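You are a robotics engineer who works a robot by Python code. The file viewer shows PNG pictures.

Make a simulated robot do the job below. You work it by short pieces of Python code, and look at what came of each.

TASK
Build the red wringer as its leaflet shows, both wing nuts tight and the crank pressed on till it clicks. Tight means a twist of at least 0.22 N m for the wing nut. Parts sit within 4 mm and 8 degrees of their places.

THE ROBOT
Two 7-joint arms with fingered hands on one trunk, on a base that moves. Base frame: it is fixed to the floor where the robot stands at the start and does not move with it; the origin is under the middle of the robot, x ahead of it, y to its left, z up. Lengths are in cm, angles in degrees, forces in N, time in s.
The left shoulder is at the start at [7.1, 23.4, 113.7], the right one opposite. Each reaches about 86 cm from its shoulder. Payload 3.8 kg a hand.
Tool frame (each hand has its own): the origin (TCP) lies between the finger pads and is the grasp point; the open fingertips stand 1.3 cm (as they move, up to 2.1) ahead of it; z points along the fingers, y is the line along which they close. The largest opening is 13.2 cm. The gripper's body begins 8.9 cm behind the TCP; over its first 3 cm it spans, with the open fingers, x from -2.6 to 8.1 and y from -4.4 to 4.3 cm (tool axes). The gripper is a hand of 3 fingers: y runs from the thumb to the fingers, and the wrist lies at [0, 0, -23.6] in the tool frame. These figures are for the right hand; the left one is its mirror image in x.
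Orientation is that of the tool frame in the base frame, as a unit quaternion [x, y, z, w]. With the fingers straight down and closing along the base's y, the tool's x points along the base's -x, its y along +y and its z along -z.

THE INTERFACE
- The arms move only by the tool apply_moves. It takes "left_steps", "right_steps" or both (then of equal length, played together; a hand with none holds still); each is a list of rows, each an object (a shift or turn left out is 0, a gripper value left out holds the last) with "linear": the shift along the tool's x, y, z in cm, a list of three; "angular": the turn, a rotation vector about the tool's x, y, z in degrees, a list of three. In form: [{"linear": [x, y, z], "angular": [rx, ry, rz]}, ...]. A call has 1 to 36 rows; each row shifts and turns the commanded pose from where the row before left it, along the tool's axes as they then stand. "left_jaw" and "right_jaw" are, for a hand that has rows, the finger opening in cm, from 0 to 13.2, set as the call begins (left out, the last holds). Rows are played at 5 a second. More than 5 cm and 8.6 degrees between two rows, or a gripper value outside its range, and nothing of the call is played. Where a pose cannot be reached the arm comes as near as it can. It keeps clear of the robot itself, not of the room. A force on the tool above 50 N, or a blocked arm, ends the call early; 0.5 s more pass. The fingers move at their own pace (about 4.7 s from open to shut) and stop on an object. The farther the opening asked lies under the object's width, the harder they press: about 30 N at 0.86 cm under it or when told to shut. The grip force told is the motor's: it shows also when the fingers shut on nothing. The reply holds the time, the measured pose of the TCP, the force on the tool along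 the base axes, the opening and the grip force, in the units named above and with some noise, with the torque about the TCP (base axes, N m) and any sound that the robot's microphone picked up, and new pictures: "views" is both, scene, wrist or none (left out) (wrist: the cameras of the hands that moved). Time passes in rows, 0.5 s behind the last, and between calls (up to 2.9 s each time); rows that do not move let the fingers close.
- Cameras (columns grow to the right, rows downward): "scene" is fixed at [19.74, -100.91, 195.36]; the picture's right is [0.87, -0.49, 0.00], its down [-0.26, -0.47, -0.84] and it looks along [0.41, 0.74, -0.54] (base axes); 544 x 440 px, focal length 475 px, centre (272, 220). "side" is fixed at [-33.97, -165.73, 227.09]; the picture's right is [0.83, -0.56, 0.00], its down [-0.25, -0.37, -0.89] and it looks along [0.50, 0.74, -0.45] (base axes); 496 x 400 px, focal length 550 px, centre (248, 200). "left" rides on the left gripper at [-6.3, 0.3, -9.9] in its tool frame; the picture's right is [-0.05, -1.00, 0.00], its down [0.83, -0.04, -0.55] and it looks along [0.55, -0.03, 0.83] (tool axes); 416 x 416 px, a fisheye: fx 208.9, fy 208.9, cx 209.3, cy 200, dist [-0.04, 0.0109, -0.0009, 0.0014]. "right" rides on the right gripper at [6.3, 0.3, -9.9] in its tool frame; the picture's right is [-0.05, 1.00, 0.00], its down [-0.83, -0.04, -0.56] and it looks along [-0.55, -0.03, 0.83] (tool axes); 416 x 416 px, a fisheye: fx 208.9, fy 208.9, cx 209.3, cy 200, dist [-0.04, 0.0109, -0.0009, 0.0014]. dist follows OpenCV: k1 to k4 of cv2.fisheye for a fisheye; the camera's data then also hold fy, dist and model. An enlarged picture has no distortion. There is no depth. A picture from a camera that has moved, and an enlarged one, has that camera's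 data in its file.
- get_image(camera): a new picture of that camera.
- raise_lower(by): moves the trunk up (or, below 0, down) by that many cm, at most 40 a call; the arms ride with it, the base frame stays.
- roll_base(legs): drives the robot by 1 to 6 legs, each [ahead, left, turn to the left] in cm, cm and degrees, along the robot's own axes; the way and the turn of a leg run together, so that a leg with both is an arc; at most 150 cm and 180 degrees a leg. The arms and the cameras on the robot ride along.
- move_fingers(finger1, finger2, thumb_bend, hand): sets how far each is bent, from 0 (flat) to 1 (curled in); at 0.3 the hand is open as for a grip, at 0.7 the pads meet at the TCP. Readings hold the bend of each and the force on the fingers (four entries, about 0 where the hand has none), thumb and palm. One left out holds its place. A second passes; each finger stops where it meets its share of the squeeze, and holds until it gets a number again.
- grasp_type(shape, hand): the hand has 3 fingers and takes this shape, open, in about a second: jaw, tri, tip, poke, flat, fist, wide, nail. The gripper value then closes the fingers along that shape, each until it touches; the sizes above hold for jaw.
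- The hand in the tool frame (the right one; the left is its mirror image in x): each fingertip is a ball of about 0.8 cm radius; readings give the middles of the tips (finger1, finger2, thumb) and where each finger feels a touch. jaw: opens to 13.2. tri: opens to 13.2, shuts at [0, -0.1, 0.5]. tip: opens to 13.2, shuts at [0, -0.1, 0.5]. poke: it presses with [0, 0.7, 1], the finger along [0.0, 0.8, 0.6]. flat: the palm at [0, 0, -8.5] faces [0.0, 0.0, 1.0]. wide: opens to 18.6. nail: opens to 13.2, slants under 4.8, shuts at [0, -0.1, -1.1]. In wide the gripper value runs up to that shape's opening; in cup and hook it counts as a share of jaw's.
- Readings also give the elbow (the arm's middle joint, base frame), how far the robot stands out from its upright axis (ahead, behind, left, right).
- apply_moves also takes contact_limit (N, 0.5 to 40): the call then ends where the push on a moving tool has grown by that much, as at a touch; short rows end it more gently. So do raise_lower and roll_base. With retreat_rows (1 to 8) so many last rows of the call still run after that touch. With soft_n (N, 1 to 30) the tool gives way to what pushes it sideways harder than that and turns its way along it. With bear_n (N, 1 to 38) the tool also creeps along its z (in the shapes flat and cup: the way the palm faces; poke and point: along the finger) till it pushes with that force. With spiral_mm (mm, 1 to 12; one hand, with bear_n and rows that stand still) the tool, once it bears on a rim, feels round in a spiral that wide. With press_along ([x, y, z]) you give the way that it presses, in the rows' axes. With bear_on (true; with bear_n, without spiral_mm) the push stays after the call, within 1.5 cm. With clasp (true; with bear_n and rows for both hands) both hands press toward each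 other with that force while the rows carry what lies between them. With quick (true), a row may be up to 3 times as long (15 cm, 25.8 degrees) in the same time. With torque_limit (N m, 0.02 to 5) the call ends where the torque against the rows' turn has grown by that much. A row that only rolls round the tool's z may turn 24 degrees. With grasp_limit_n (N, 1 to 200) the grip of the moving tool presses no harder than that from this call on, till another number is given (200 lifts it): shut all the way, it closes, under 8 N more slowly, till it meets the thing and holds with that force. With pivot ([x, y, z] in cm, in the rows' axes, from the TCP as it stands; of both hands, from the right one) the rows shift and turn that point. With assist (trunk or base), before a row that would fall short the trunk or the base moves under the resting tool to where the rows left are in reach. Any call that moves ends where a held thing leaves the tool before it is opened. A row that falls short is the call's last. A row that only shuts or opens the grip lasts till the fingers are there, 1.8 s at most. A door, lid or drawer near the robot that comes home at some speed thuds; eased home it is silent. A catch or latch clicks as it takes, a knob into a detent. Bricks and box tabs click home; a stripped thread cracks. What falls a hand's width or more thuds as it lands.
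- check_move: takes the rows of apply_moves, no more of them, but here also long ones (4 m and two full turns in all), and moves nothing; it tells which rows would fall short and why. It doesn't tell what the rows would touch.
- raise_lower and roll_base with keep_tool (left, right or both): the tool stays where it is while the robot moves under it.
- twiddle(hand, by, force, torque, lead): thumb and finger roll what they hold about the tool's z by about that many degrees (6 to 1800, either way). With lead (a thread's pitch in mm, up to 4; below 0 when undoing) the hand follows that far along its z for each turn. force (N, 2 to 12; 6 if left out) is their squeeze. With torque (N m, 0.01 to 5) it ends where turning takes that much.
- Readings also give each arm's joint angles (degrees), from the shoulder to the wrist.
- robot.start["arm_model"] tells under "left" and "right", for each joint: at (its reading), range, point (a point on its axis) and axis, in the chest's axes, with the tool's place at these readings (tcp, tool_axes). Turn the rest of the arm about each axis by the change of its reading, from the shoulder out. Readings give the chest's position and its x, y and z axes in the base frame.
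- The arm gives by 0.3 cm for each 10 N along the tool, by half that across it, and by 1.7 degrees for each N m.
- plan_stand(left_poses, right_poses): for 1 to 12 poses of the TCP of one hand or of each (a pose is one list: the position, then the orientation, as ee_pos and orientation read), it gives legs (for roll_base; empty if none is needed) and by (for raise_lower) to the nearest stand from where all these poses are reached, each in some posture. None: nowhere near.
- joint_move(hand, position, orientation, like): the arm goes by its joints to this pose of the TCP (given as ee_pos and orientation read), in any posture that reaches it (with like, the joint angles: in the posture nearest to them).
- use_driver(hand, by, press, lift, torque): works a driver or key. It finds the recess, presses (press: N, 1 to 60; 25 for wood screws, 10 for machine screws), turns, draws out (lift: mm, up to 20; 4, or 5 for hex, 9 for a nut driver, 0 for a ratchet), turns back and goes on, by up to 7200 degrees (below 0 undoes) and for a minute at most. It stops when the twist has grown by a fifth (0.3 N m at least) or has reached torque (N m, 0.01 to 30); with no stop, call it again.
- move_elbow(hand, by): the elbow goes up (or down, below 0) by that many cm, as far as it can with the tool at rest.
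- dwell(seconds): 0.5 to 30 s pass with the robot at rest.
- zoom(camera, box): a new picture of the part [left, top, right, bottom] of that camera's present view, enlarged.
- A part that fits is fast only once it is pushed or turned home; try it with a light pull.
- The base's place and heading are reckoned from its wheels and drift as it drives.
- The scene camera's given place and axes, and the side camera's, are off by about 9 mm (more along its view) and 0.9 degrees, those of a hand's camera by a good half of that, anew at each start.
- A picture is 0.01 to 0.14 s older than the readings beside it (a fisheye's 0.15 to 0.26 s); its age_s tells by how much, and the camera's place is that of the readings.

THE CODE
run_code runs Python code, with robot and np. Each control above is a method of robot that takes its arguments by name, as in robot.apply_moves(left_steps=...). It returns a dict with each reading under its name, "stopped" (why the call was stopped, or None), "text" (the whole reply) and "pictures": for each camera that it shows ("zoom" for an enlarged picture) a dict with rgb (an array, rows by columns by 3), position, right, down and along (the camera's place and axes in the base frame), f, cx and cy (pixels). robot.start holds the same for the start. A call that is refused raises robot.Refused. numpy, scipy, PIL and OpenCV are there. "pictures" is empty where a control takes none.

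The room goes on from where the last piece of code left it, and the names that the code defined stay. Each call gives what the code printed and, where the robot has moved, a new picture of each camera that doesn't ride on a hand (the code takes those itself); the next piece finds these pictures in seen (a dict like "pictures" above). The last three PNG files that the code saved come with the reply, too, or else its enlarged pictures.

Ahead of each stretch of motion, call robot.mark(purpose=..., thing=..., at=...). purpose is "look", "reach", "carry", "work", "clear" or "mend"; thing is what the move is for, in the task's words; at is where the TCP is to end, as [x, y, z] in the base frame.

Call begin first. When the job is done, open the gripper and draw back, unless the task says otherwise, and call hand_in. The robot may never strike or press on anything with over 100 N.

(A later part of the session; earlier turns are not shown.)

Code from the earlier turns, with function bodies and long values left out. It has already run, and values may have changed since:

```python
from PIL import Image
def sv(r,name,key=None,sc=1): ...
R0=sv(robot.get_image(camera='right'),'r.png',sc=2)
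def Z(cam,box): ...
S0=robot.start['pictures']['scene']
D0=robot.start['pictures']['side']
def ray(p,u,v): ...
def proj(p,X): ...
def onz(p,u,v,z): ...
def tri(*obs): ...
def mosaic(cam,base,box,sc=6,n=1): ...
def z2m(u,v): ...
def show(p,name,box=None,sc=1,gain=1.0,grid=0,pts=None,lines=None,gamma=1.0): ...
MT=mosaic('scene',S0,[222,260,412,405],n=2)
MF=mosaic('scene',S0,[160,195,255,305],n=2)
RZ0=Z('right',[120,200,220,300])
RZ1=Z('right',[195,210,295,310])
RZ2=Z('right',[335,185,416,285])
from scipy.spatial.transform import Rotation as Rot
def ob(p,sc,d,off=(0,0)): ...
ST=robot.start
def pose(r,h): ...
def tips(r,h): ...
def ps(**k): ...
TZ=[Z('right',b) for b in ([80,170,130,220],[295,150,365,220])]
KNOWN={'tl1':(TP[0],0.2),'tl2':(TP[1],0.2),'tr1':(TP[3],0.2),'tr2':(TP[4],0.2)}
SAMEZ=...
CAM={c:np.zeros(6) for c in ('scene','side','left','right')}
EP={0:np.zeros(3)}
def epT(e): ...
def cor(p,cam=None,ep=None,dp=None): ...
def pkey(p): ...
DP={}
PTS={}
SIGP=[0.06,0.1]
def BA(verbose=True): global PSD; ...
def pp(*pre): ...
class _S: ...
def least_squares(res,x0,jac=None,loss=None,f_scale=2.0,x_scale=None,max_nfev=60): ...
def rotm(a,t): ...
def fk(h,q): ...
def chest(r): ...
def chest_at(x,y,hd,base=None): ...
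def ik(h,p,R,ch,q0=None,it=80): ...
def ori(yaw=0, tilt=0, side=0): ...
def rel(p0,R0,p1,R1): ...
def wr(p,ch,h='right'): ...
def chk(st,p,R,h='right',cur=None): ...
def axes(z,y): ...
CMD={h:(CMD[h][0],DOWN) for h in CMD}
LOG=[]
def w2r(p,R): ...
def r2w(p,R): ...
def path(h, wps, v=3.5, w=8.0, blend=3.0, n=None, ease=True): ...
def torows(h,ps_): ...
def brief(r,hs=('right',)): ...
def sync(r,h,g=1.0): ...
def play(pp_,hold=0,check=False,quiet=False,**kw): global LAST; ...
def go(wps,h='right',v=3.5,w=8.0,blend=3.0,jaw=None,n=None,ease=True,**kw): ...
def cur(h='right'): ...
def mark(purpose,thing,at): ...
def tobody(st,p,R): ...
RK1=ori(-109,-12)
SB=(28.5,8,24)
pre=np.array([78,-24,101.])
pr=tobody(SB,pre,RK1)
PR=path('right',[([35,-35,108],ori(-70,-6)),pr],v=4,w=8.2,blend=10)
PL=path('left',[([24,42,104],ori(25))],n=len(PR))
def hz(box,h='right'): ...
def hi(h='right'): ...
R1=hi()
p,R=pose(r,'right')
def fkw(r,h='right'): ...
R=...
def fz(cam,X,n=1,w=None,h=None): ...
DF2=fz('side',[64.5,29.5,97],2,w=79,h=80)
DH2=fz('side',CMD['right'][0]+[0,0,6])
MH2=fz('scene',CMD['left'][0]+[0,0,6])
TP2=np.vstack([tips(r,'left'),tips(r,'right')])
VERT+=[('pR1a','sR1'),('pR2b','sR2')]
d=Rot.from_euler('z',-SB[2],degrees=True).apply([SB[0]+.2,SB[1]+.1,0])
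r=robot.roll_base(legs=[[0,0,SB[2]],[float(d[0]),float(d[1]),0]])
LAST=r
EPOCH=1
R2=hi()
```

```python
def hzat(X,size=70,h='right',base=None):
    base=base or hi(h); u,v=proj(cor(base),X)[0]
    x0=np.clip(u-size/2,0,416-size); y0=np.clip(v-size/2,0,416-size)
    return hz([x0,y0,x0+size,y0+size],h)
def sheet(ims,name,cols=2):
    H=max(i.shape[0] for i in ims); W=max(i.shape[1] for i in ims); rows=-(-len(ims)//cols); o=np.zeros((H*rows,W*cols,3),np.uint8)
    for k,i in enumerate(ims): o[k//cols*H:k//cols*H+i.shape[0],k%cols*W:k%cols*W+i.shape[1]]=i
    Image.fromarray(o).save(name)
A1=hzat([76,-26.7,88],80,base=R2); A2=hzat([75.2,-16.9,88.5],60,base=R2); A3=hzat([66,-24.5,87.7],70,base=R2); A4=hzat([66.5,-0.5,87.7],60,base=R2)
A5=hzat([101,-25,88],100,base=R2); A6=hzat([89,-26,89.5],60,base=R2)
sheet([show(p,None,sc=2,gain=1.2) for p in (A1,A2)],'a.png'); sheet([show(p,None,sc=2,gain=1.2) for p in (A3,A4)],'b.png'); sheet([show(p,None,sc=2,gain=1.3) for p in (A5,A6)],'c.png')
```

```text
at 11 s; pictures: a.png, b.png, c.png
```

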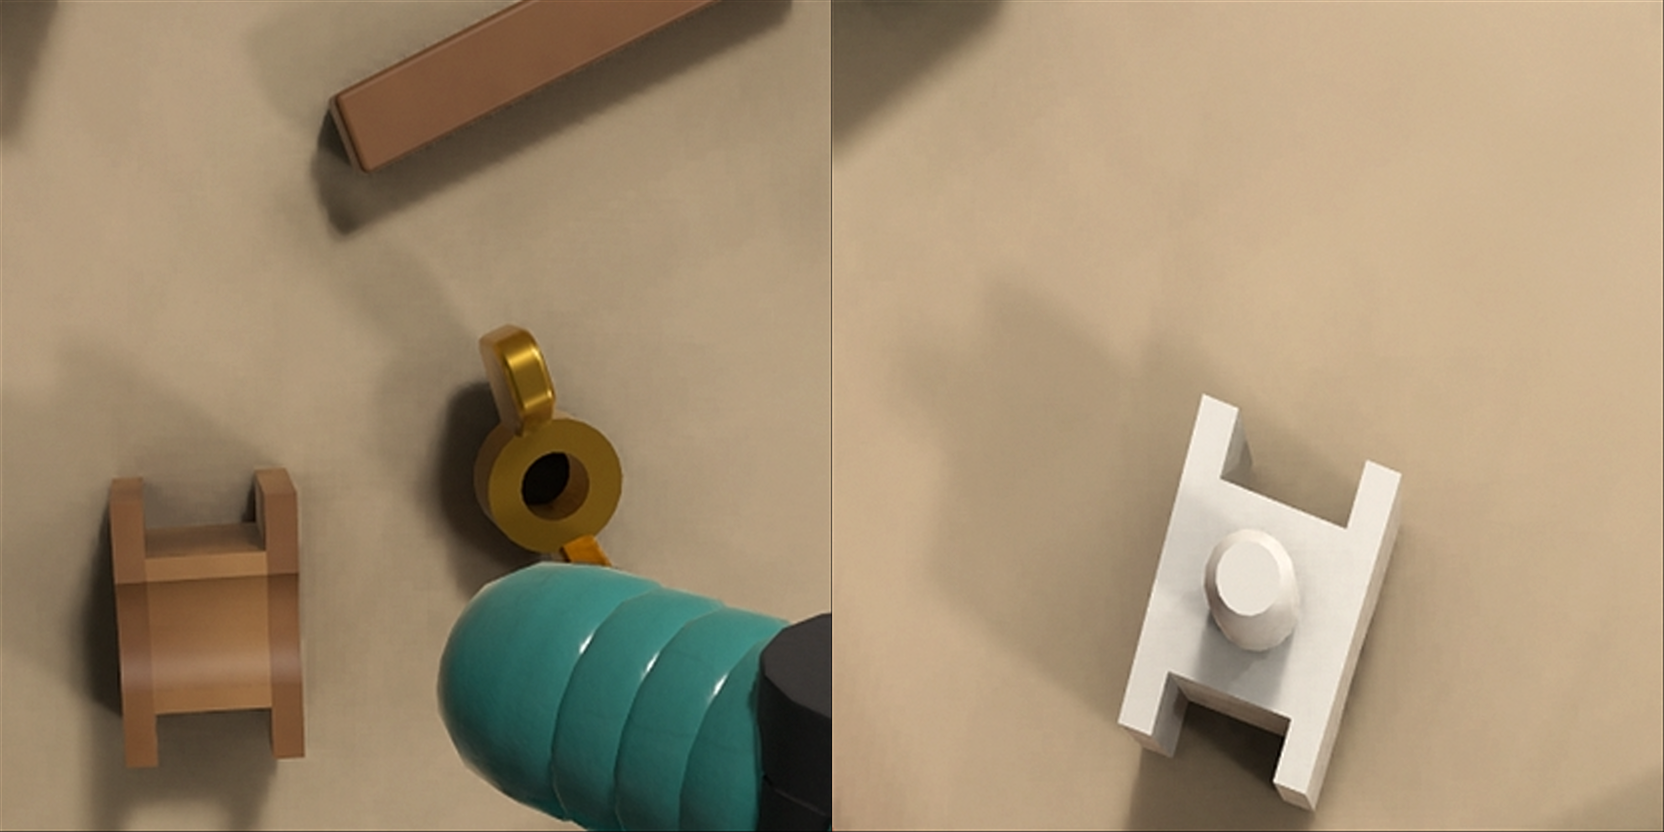

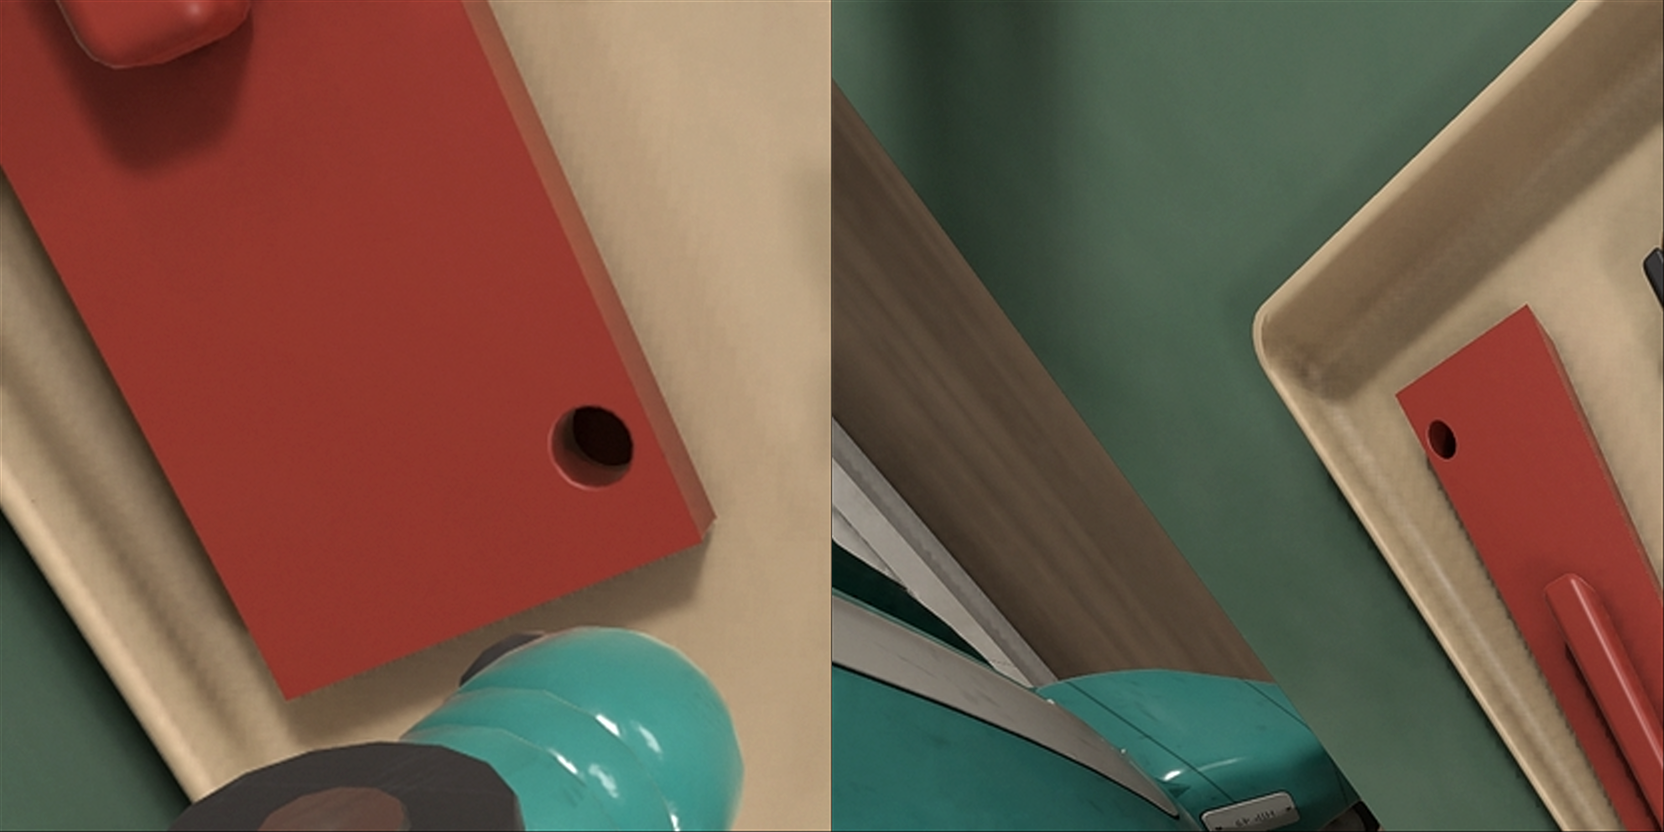

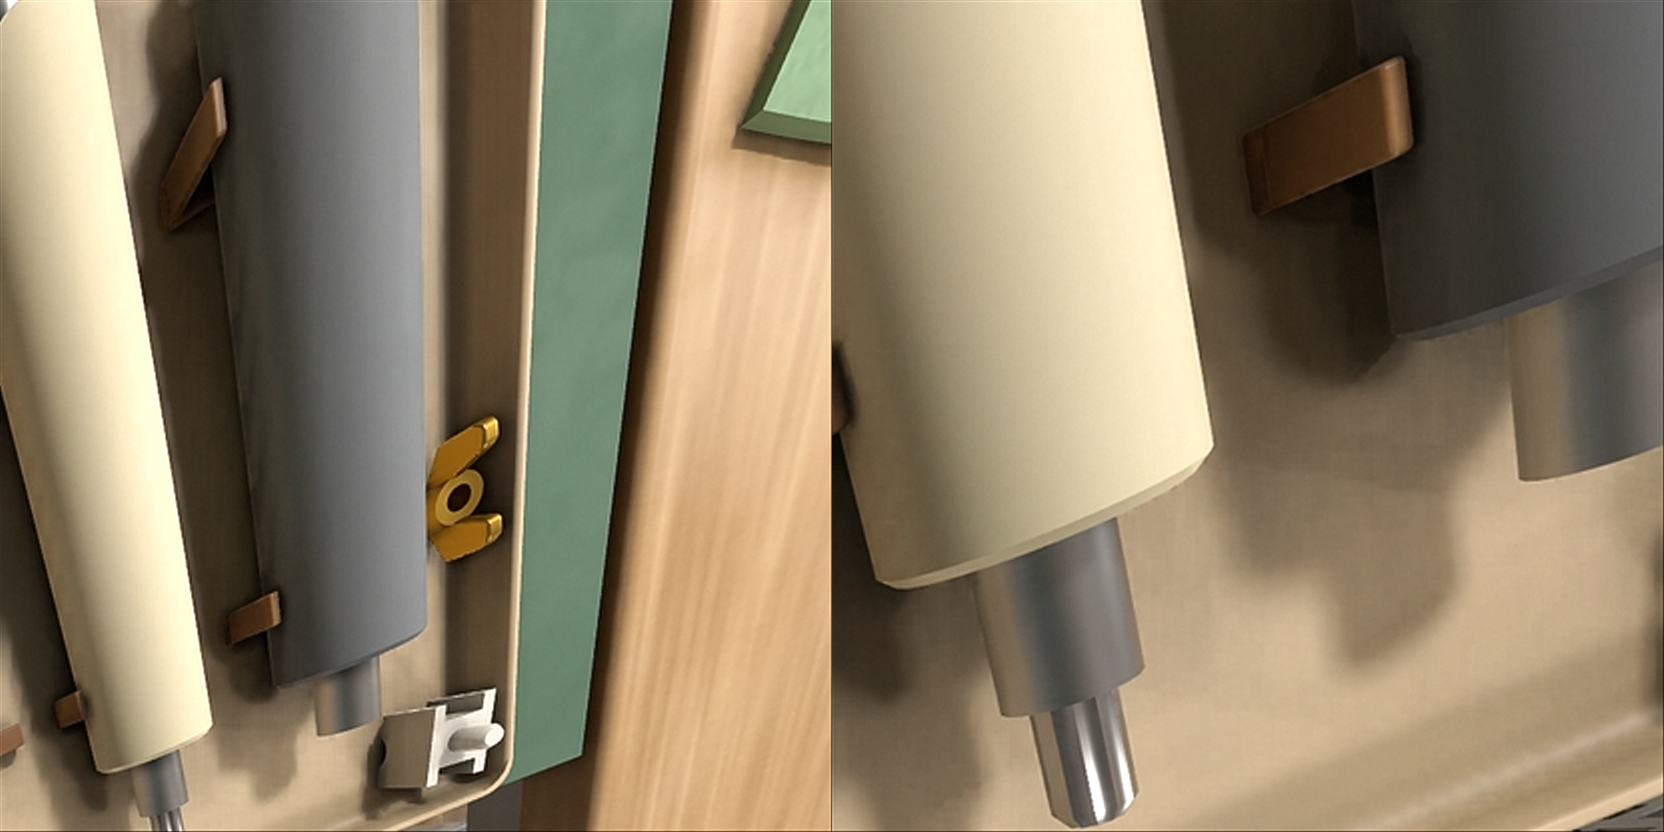

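```python
O2=(-416,0)
ob(A1,2,dict(k1a=(109,492),k1b=(297,489),k1c=(305,756),k1d=(127,767),n1=(555,486)))
ob(A2,2,dict(w1=(1247,579),w1a=(1204,394),w1b=(1401,473),w1c=(1312,795),w1d=(1118,722)),O2)
ob(A3,2,dict(h2=(592,448),b3=(704,541),b4=(287,700),b3lo=(717,518))); ob(A4,2,dict(b1=(1395,396),b2=(1527,304),h1=(1442,440)),O2)
ob(A5,2,dict(n2=(459,497),w2=(495,735),w2a=(434,707),w2b=(496,688),w2c=(489,768),w2d=(427,785)))
ob(MT,1.5,dict(w1a=(662,634),w1b=(730,643),w1c=(716,717),w1d=(645,708),w2a=(1476,604),w2b=(1529,585),w2c=(1592,651),w2d=(1534,671),b3lo=(662,975)))
SAMEZ.append(['w1a','w1b','w1c','w1d','w2a','w2b','w2c','w2d']); VERT.append(('b3','b3lo'))
SIGP[:]=[0.1,0.1]
BA(); pp('b','h','k','n','p','sL','sR','sp','st','w1','w2')
zk=PTS['k1a'][2]; C=cor(A1)
def blk(pts):
    a,b,c,d=pts; ax=(a+b-c-d)[:2]+np.array([[0,-1],[1,0]])@(b+c-a-d)[:2]; return np.mean(pts,0),np.degrees(np.arctan2(ax[1],ax[0]))
c1,y1=blk([PTS['k1'+x] for x in 'abcd']); print(c1,y1)
print(np.array([Rot.from_euler('z',-y1,degrees=True).apply(onz(C,u/2,v/2,zk)-c1)[:2] for u,v in [(109,492),(297,489),(305,756),(127,767),(142,491),(146,559),(266,551),(264,490),(157,766),(155,714),(272,708),(275,757)]]).round(2).T)
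cw,yw=blk([PTS['w1'+x] for x in 'abcd']); print(cw,yw); C=cor(A2)
print(np.array([Rot.from_euler('z',-yw,degrees=True).apply(onz(C,u/2-416,v/2,cw[2])-cw)[:2] for u,v in [(1204,394),(1401,473),(1312,795),(1118,722),(1238,407),(1221,478),(1347,528),(1366,459),(1151,734),(1168,671),(1291,717),(1277,782)]]).round(2).T)
def below(p,u,v,X):
    o,d=ray(cor(p),u,v); t=(X[:2]-o[:2])@d[:2]/(d[:2]@d[:2]); return (o+t*d).round(2)
print(below(MT,791/1.5,982/1.5,PTS['k1d']),below(MT,862/1.5,971/1.5,PTS['k1c']),below(MT,645/1.5,751/1.5,PTS['w1d']),below(MT,714/1.5,761/1.5,PTS['w1c']))
```

```text
cost 62.1 568 324
  res k1a ('right', np.float64(29.13)) [ 1.9 -0. ]
  res w2c ('right', np.float64(74.52)) [-1.8  0.2]
scene [-0.13 -0.21 -1.75 -0.68 -0.07  0.69] [0.2  0.2  0.31 0.07 0.09 0.08]
side [ 0.12 -0.21  0.02  0.42 -0.19  0.19] [0.3  0.3  0.49 0.07 0.09 0.07]
left [-0.04 -0.14  0.65  0.88 -0.61  0.01] [0.22 0.2  0.19 0.28 0.19 0.19]
right [-0.15  0.07 -0.57  0.12 -0.48  0.15] [0.18 0.13 0.15 0.11 0.11 0.13]
ep 1 [0.22 0.96 0.5 ] [0.24 0.29 0.16]
b1 [63.82  0.42 87.63] [0.13 0.19 0.17]
b2 [69.39  0.31 87.62] [0.14 0.19 0.17]
b3 [ 68.68 -25.67  87.6 ] [0.14 0.17 0.17]
b3lo [ 68.69 -25.66  86.5 ] [0.14 0.18 0.18]
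b4 [ 63.12 -25.51  87.62] [0.13 0.17 0.17]
h1 [64.53 -1.06 87.63] [0.13 0.18 0.17]
h2 [ 67.99 -24.16  87.64] [0.14 0.17 0.17]
hub [73.14 -8.59 87.61] [0.15 0.19 0.18]
k1a [ 73.16 -24.7   88.58] [0.15 0.18 0.17]
k1b [ 75.34 -25.53  88.59] [0.15 0.18 0.17]
k1c [ 74.22 -28.75  88.62] [0.15 0.18 0.17]
k1d [ 72.01 -27.99  88.65] [0.15 0.18 0.17]
k2a [94.94  4.26 88.61] [0.2  0.23 0.17]
k2b [97.26  3.56 88.61] [0.21 0.23 0.17]
k2d [93.85  1.1  88.61] [0.2  0.22 0.17]
n1 [ 78.4  -26.89  87.69] [0.16 0.18 0.17]
n2 [101.57 -20.27  87.69] [0.22 0.21 0.17]
pL1a [ 62.21  40.43 106.64] [0.14 0.24 0.15]
pL1b [ 64.11  40.41 106.66] [0.14 0.25 0.15]
pL1c [ 62.28  41.78 106.64] [0.14 0.25 0.15]
pL2a [ 66.31  40.26 106.66] [0.15 0.25 0.15]
pL2b [ 68.2   40.17 106.66] [0.15 0.25 0.15]
pL2c [ 66.4   41.54 106.65] [0.15 0.25 0.15]
pR1a [ 60.6   17.6  106.65] [0.12 0.21 0.15]
pR1b [ 62.52  17.5  106.65] [0.13 0.21 0.15]
pR2a [ 64.72  17.3  106.65] [0.13 0.21 0.15]
pR2b [ 66.61  17.18 106.66] [0.13 0.21 0.15]
pl1 [58.27 40.69 89.01] [0.13 0.25 0.17]
pl2 [65.95 40.13 92.45] [0.18 0.34 0.23]
pl4 [56.81 19.39 89.02] [0.12 0.21 0.17]
sL1 [62.2  40.45 93.5 ] [0.14 0.24 0.17]
sL2 [68.17 40.17 93.47] [0.15 0.25 0.17]
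sR1 [60.61 17.6  93.49] [0.12 0.21 0.17]
sR2 [66.6  17.18 93.48] [0.14 0.21 0.17]
sp1 [ 63.76 -31.16  89.37] [0.14 0.17 0.17]
sp2 [100.72  -1.91  89.37] [0.22 0.22 0.17]
st1 [ 63.2   41.15 108.7 ] [0.17 0.35 0.21]
st2 [ 65.69  17.92 108.7 ] [0.17 0.3  0.21]
w1 [ 75.08 -16.98  89.84] [0.15 0.18 0.17]
w1a [ 75.35 -14.94  88.65] [0.15 0.18 0.17]
w1b [ 77.09 -16.48  88.66] [0.15 0.18 0.17]
w1c [ 74.89 -19.06  88.66] [0.15 0.18 0.17]
w1d [ 73.09 -17.48  88.65] [0.15 0.18 0.17]
w2 [101.03 -29.52  89.85] [0.22 0.21 0.17]
w2a [100.04 -27.77  88.65] [0.22 0.21 0.17]
w2b [102.3  -27.95  88.66] [0.23 0.21 0.17]
w2c [102.13 -31.32  88.66] [0.23 0.21 0.17]
w2d [ 99.74 -31.08  88.66] [0.22 0.21 0.17]
[ 73.68351969 -26.74120254  88.60793713] 70.53138887294523
[[ 1.79  1.7  -1.73 -1.76  1.78  0.94  0.96  1.71 -1.77 -1.07 -1.07 -1.73]
 [ 1.18 -1.14 -1.18  1.15  0.77  0.77 -0.74 -0.73  0.75  0.75 -0.76 -0.79]]
[ 75.10574932 -16.98845977  88.65601257] 48.77339674140294
[[ 1.7   1.69 -1.7  -1.69  1.71  1.01  1.    1.69 -1.69 -1.   -1.   -1.7 ]
 [ 1.16 -1.16 -1.21  1.19  0.76  0.75 -0.75 -0.74  0.79  0.78 -0.72 -0.77]]
[ 72.04 -28.    86.6 ] [ 74.24 -28.76  86.58] [ 73.1  -17.48  86.57] [ 74.86 -19.04  86.59]
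at 11 s; pictures: none, as the robot has not moved
```

```python
CAMT=np.array([6.3,0.3,-9.9])
# nominal camera axes in the tool frame, from pictures and readings
AX=[]
for p_,r_ in ((R0,ST),(R1,LOG[0]),(R2,LAST)):
    R=fkw(r_)[1]; AX.append(R.inv().as_matrix()@np.stack([p_['right'],p_['down'],p_['along']],1)); print(AX[-1].T.round(4).ravel(), R.inv().apply(p_['position']-fkw(r_)[0]).round(2),(pose(r_,'right')[0]-fkw(r_)[0]).round(2))
U,_,Vt=np.linalg.svd(np.mean(AX,0)); CAMR=U@Vt
def tcam(p):
    # the picture with its camera in the tool frame
    c=CAM['right']; A=CAMR@Rot.from_rotvec(np.radians(c[3:])).as_matrix(); q=dict(p); q.update(position=CAMT+CAMR@c[:3],right=A[:,0],down=A[:,1],along=A[:,2]); return q
def onpl(p,u,v,n,d0):
    o,d=ray(p,u,v); n=np.array(n,float); return o+d*(d0-o@n)/(d@n)
T_=tcam(R2)
for nm,(u,v),x in (('f1tip',(643,430),1.2),('f2tip',(634,508),-1.2),('th',(425,483),0),('f1d',(730,433),2.15),('f1m',(838,513),2.2),('thd',(362,502),1.0),('thm',(238,595),1.05)):
    print(nm,onpl(T_,u/2.5,v/2.5,[1,0,0],x).round(2))
print('wing',tri((cor(A1),520/2,355/2),(cor(MT),910/1.5,800/1.5)), onz(cor(MT),970/1.5,865/1.5,88.8))
FZ=hz([140,140,290,250]); show(tcam(FZ),'a.png',sc=2.5,pts=LAST['right_fingertips']);
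```

```text
[-0.0525  0.9987  0.0005 -0.8292 -0.0433 -0.5572 -0.5565 -0.0296  0.8303] [ 6.22  0.36 -9.92] [ 0.23 -0.15  0.03]
[-0.0511  0.9987 -0.0008 -0.8319 -0.0429 -0.5533 -0.5527 -0.0275  0.8329] [ 6.45  0.42 -9.81] [ 0.11 -0.04  0.09]
[-0.0509  0.9988 -0.0015 -0.8303 -0.0431 -0.5557 -0.555  -0.027   0.8314] [ 6.29  0.2  -9.84] [-0.16  0.14  0.02]
f1tip [1.2  2.6  0.41]
f2tip [-1.2   2.56  0.68]
th [ 0.   -2.72  0.46]
f1d [ 2.15  3.91 -1.72]
f1m [ 2.2   4.85 -4.61]
thd [ 1.   -3.53 -1.81]
thm [ 1.05 -5.21 -4.69]
wing (array([ 78.43085827, -25.09314158,  88.5372685 ]), [0.07, 0.07]) [ 78.47483686 -28.48091787  88.8       ]
at 11 s; pictures: a.png
```

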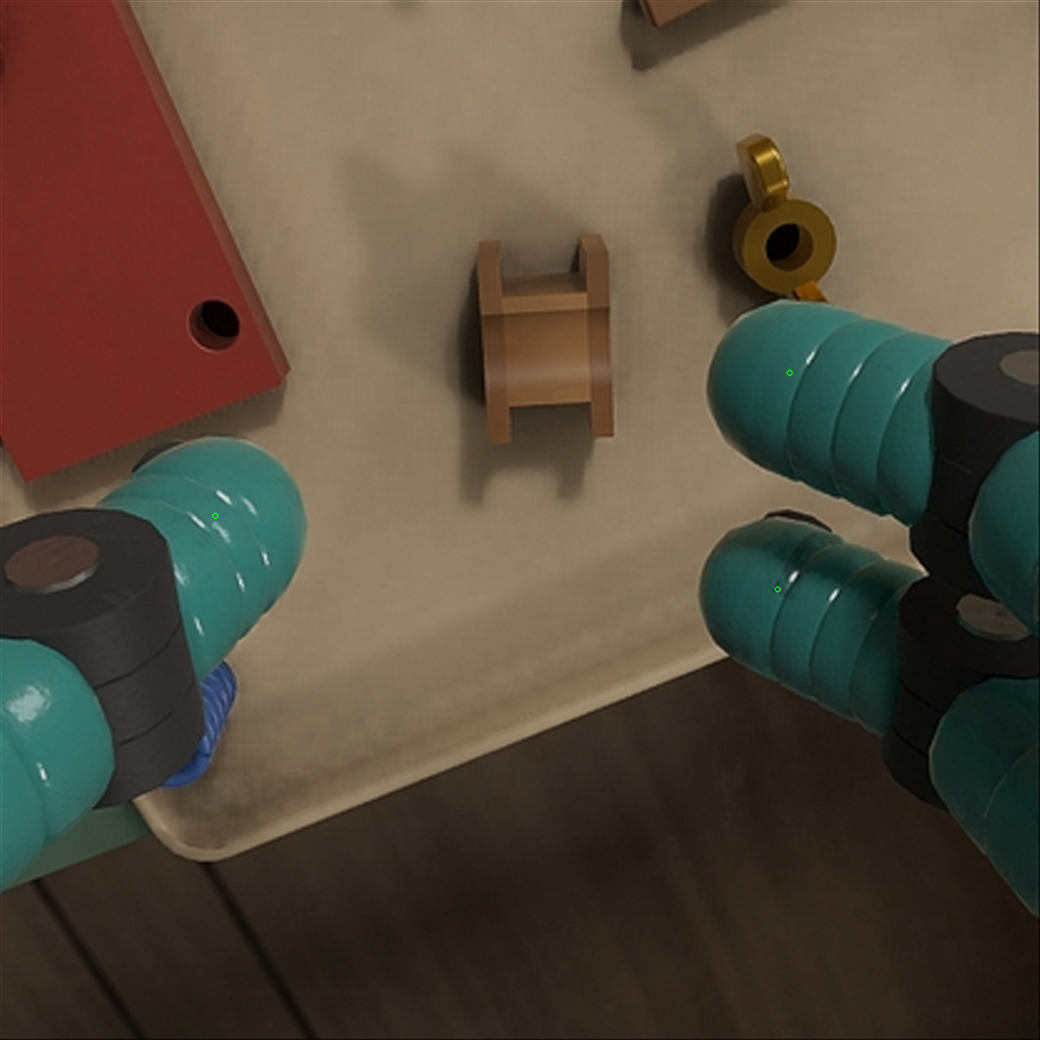

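```python
def setfk(p,r):
    x,R=fkw(r); A=R.as_matrix()@CAMR; p['rep']=p['position']; p.update(position=x+R.apply(CAMT),right=A[:,0],down=A[:,1],along=A[:,2],tool=(x,R)); return p
for p_ in (R0,RZ0,RZ1,RZ2,TZ[0],TZ[1]): setfk(p_,ST)
for p_ in (R2,A1,A2,A3,A4,A5,A6,FZ): setfk(p_,LAST)
def hz(box,h='right'):
    z=Z(h,box); z['cam']=h; z['ep']=EPOCH; return setfk(z,LAST) if h=='right' else z
def hi(h='right'):
    z=robot.get_image(camera=h)['pictures'][h]; z['cam']=h; z['ep']=EPOCH; return setfk(z,LAST) if h=='right' else z
_pose=pose
def pose(r,h): return fkw(r,h)
def now(h='right'): return r2w(*pose(LAST,h))
for h in('left','right'): sync(LAST,h)
DP.clear(); SIGP[:]=[0.05,0.08]; BA()
c1,y1=blk([PTS['k1'+x] for x in 'abcd']); FLOOR=c1[2]-2.05; print(c1,y1,FLOOR)
TIP=np.array([0,-0.05,0.43])
def tcp_for(pt,R): return np.array(pt,float)-R.apply(TIP)
RK1=ori(y1-180,12); G=tcp_for([c1[0],c1[1],FLOOR+1.25],RK1)
mark('reach','first brown bearing block',G)
go([(G+[0,0,3.2],RK1),(G,RK1)],check=True)
r=go([(G+[0,0,3.2],RK1)],v=2.5,w=6,jaw=3.3)
B1=hzat(c1,110)
def box_lines(c,yaw,L=3.4,W=2.35,H=2.05,nw=1.52,core=2.0,R=None):
    R=R or Rot.from_euler('z',yaw,degrees=True)
    o=[(L/2,W/2),(L/2,nw/2),(core/2,nw/2),(core/2,-nw/2),(L/2,-nw/2),(L/2,-W/2),(-L/2,-W/2),(-L/2,-nw/2),(-core/2,-nw/2),(-core/2,nw/2),(-L/2,nw/2),(-L/2,W/2)]
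    T=[c+R.apply([x,y,0]) for x,y in o]; B=[c+R.apply([x,y,-H]) for x,y in o]
    return [(T[i],T[(i+1)%12]) for i in range(12)]+[(B[i],B[(i+1)%12]) for i in range(12)]+[(T[i],B[i]) for i in range(12)]
show(cor(B1),'a.png',sc=2.5,lines=box_lines(c1,y1)[:12]);
```

```text
cost 62.9 568 324
  res k1a ('right', np.float64(29.05)) [ 1.9 -0. ]
  res w2c ('right', np.float64(74.61)) [-1.8  0.2]
scene [-0.11 -0.18 -1.7  -0.67 -0.08  0.69] [0.19 0.2  0.31 0.07 0.08 0.07]
side [ 0.16 -0.18  0.09  0.42 -0.2   0.2 ] [0.3  0.29 0.48 0.07 0.08 0.07]
left [-0.03 -0.14  0.67  0.89 -0.63  0.  ] [0.21 0.2  0.18 0.28 0.19 0.18]
right [-0.14  0.13 -0.51  0.   -0.5   0.16] [0.17 0.11 0.14 0.09 0.1  0.11]
ep 1 [0.15 1.13 0.55] [0.21 0.27 0.13]
[ 73.67545442 -26.72692614  88.60275533] 70.54455206205814 86.55275532967963
{'right_steps': 6} every row is in reach
right fingertips at the last pose, as now bent (base frame): [[76.1, -27.7, 87.5], [75.3, -29.9, 88.0], [70.5, -26.9, 87.8]]
t 13.0 right pos [ 73.76 -26.59  91.51] err [0.01 0.07 0.09] [ 0.3  0.  -0. ] F [0.8, 0.0, -0.8] T [-0.01, -0.02, 0.0] w 3.28 gf 0.1 ff [0.1, 0.0, 0.0, 0.0, 0.0, 0.0]
   q [85.7, 118.4, -77.9, 118.6, 98.7, -82.0, 64.3] tips [[1.16, 2.41, 0.56], [-1.18, 2.37, 0.41], [0.02, -2.63, 0.37]] chest [26.34, 7.34, 112.34]
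   extra {"right joints allow a turn about the tool's z of": [100.0, -230.0], 'stops so far': 1}
at 13 s; pictures: scene, side, a.png
```

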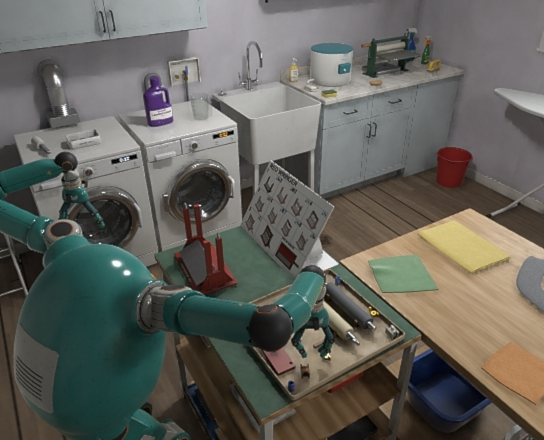

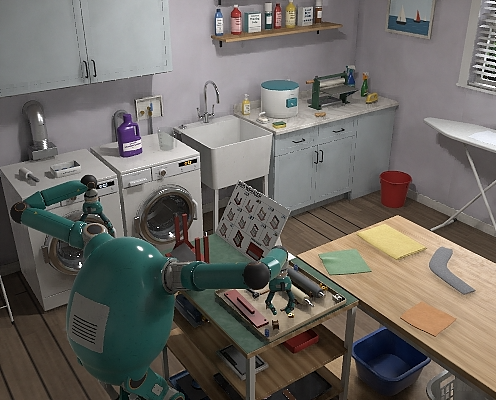

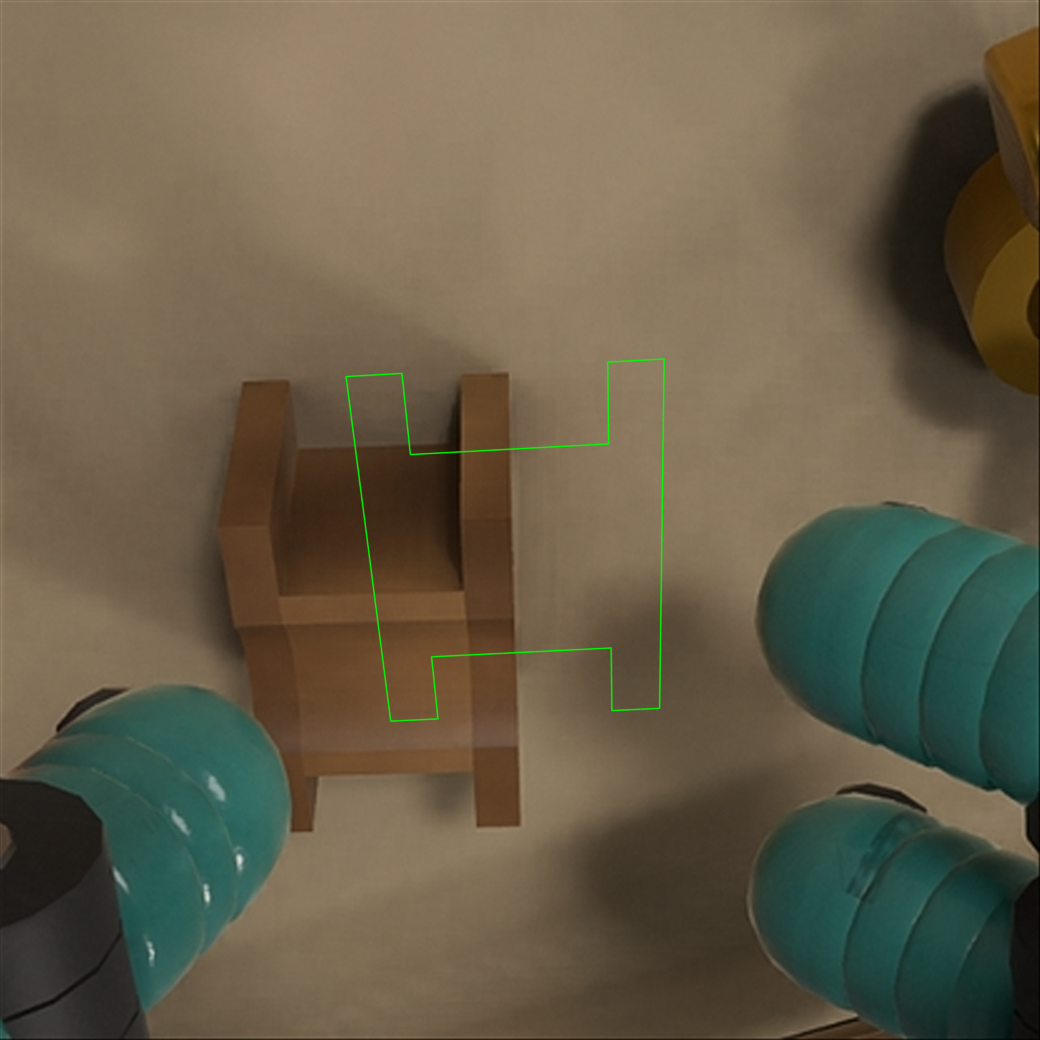

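```python
def tipsw(h='right'):
    p,R=now(h); return p+R.apply(np.array(LAST[h+'_fingertips'],float))
print(LAST['robot x, y, heading'],LAST['right_ee_pos'],pose(LAST,'right')[0],B1['rep'],B1['position'],B1['age_s'])
M3=fz('scene',now()[0]); D3=fz('side',now()[0])
show(cor(M3),'a.png',sc=2.5,pts=tipsw(),lines=box_lines(c1,y1)[:12]); show(cor(D3),'b.png',sc=2.5,pts=tipsw(),lines=box_lines(c1,y1)[:12]);
R3=hi(); show(cor(R3),'c.png',sc=2.5,pts=[PTS[n] for n in ('b3','b4','h2','n1','w1','sp1','w2','k1a','k1c')]);
```

```text
[24.16, 6.59, 23.2] [73.19, -27.74, 91.5] [ 73.24075256 -27.75876718  91.51063924] [ 76.2  -20.29  99.86] [ 76.34483138 -20.18065698  99.9205703 ] 0.21
at 13 s; pictures: a.png, b.png, c.png
```

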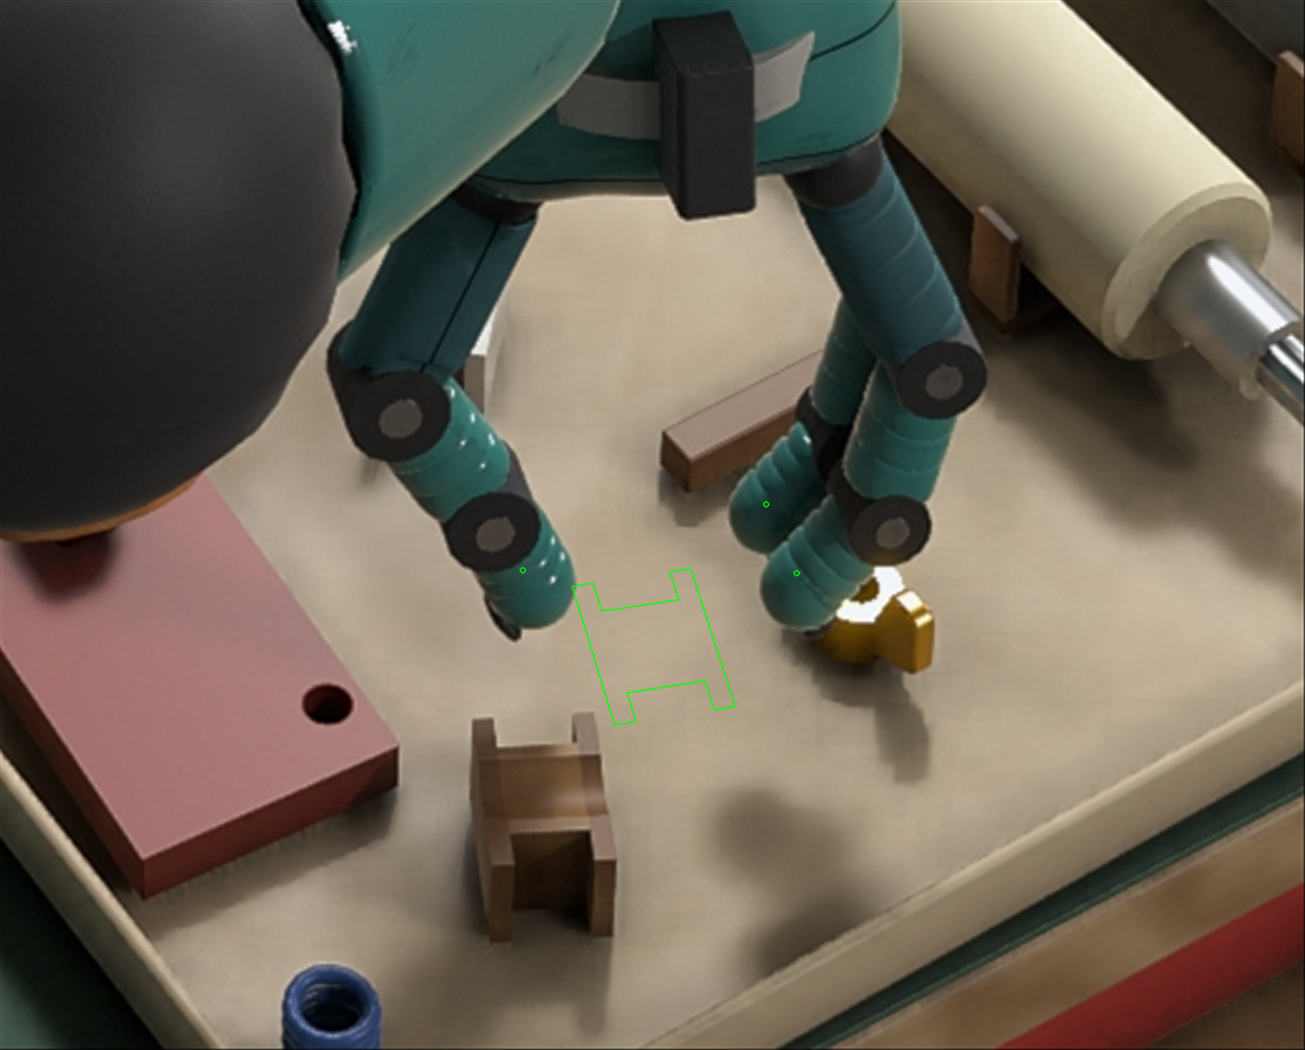

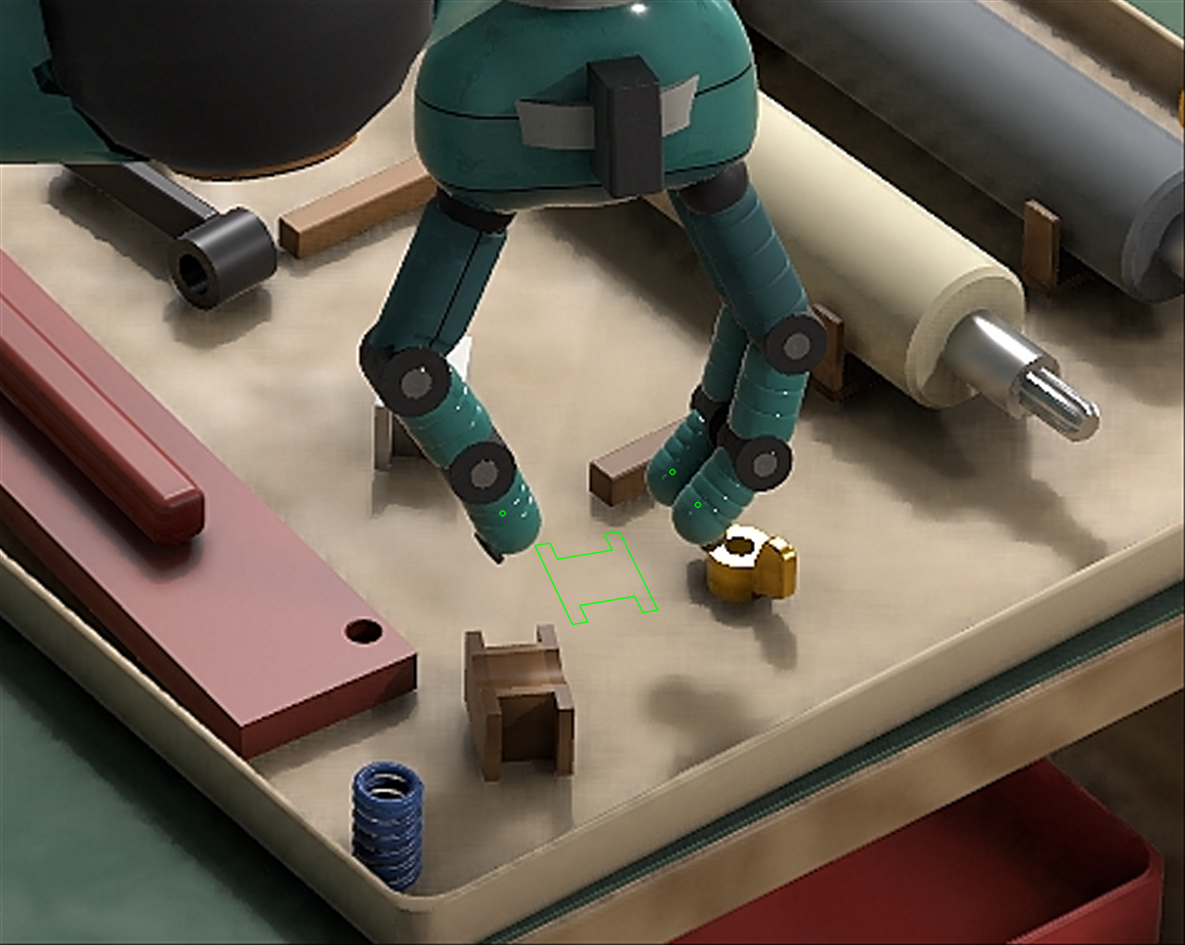

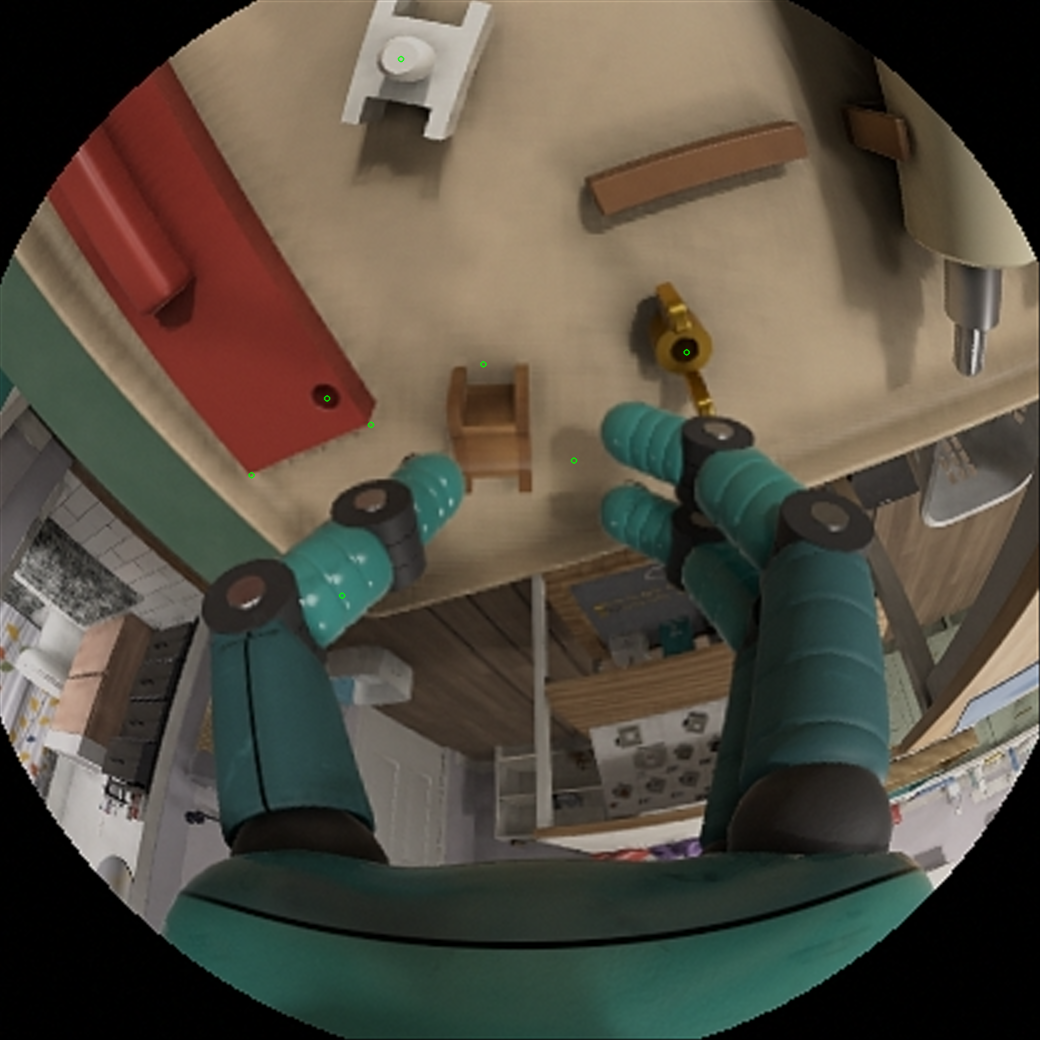

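```python
B2=hzat(PTS['w1'],80,base=R3); B3=hzat([66.5,-25,87.6],70,base=R3); B4=hzat(PTS['n1'],70,base=R3)
sheet([show(p,None,sc=2,gain=1.2) for p in (B2,B3)],'a.png'); show(B4,'b.png',sc=2);
```

```text
at 13 s; pictures: a.png, b.png
```

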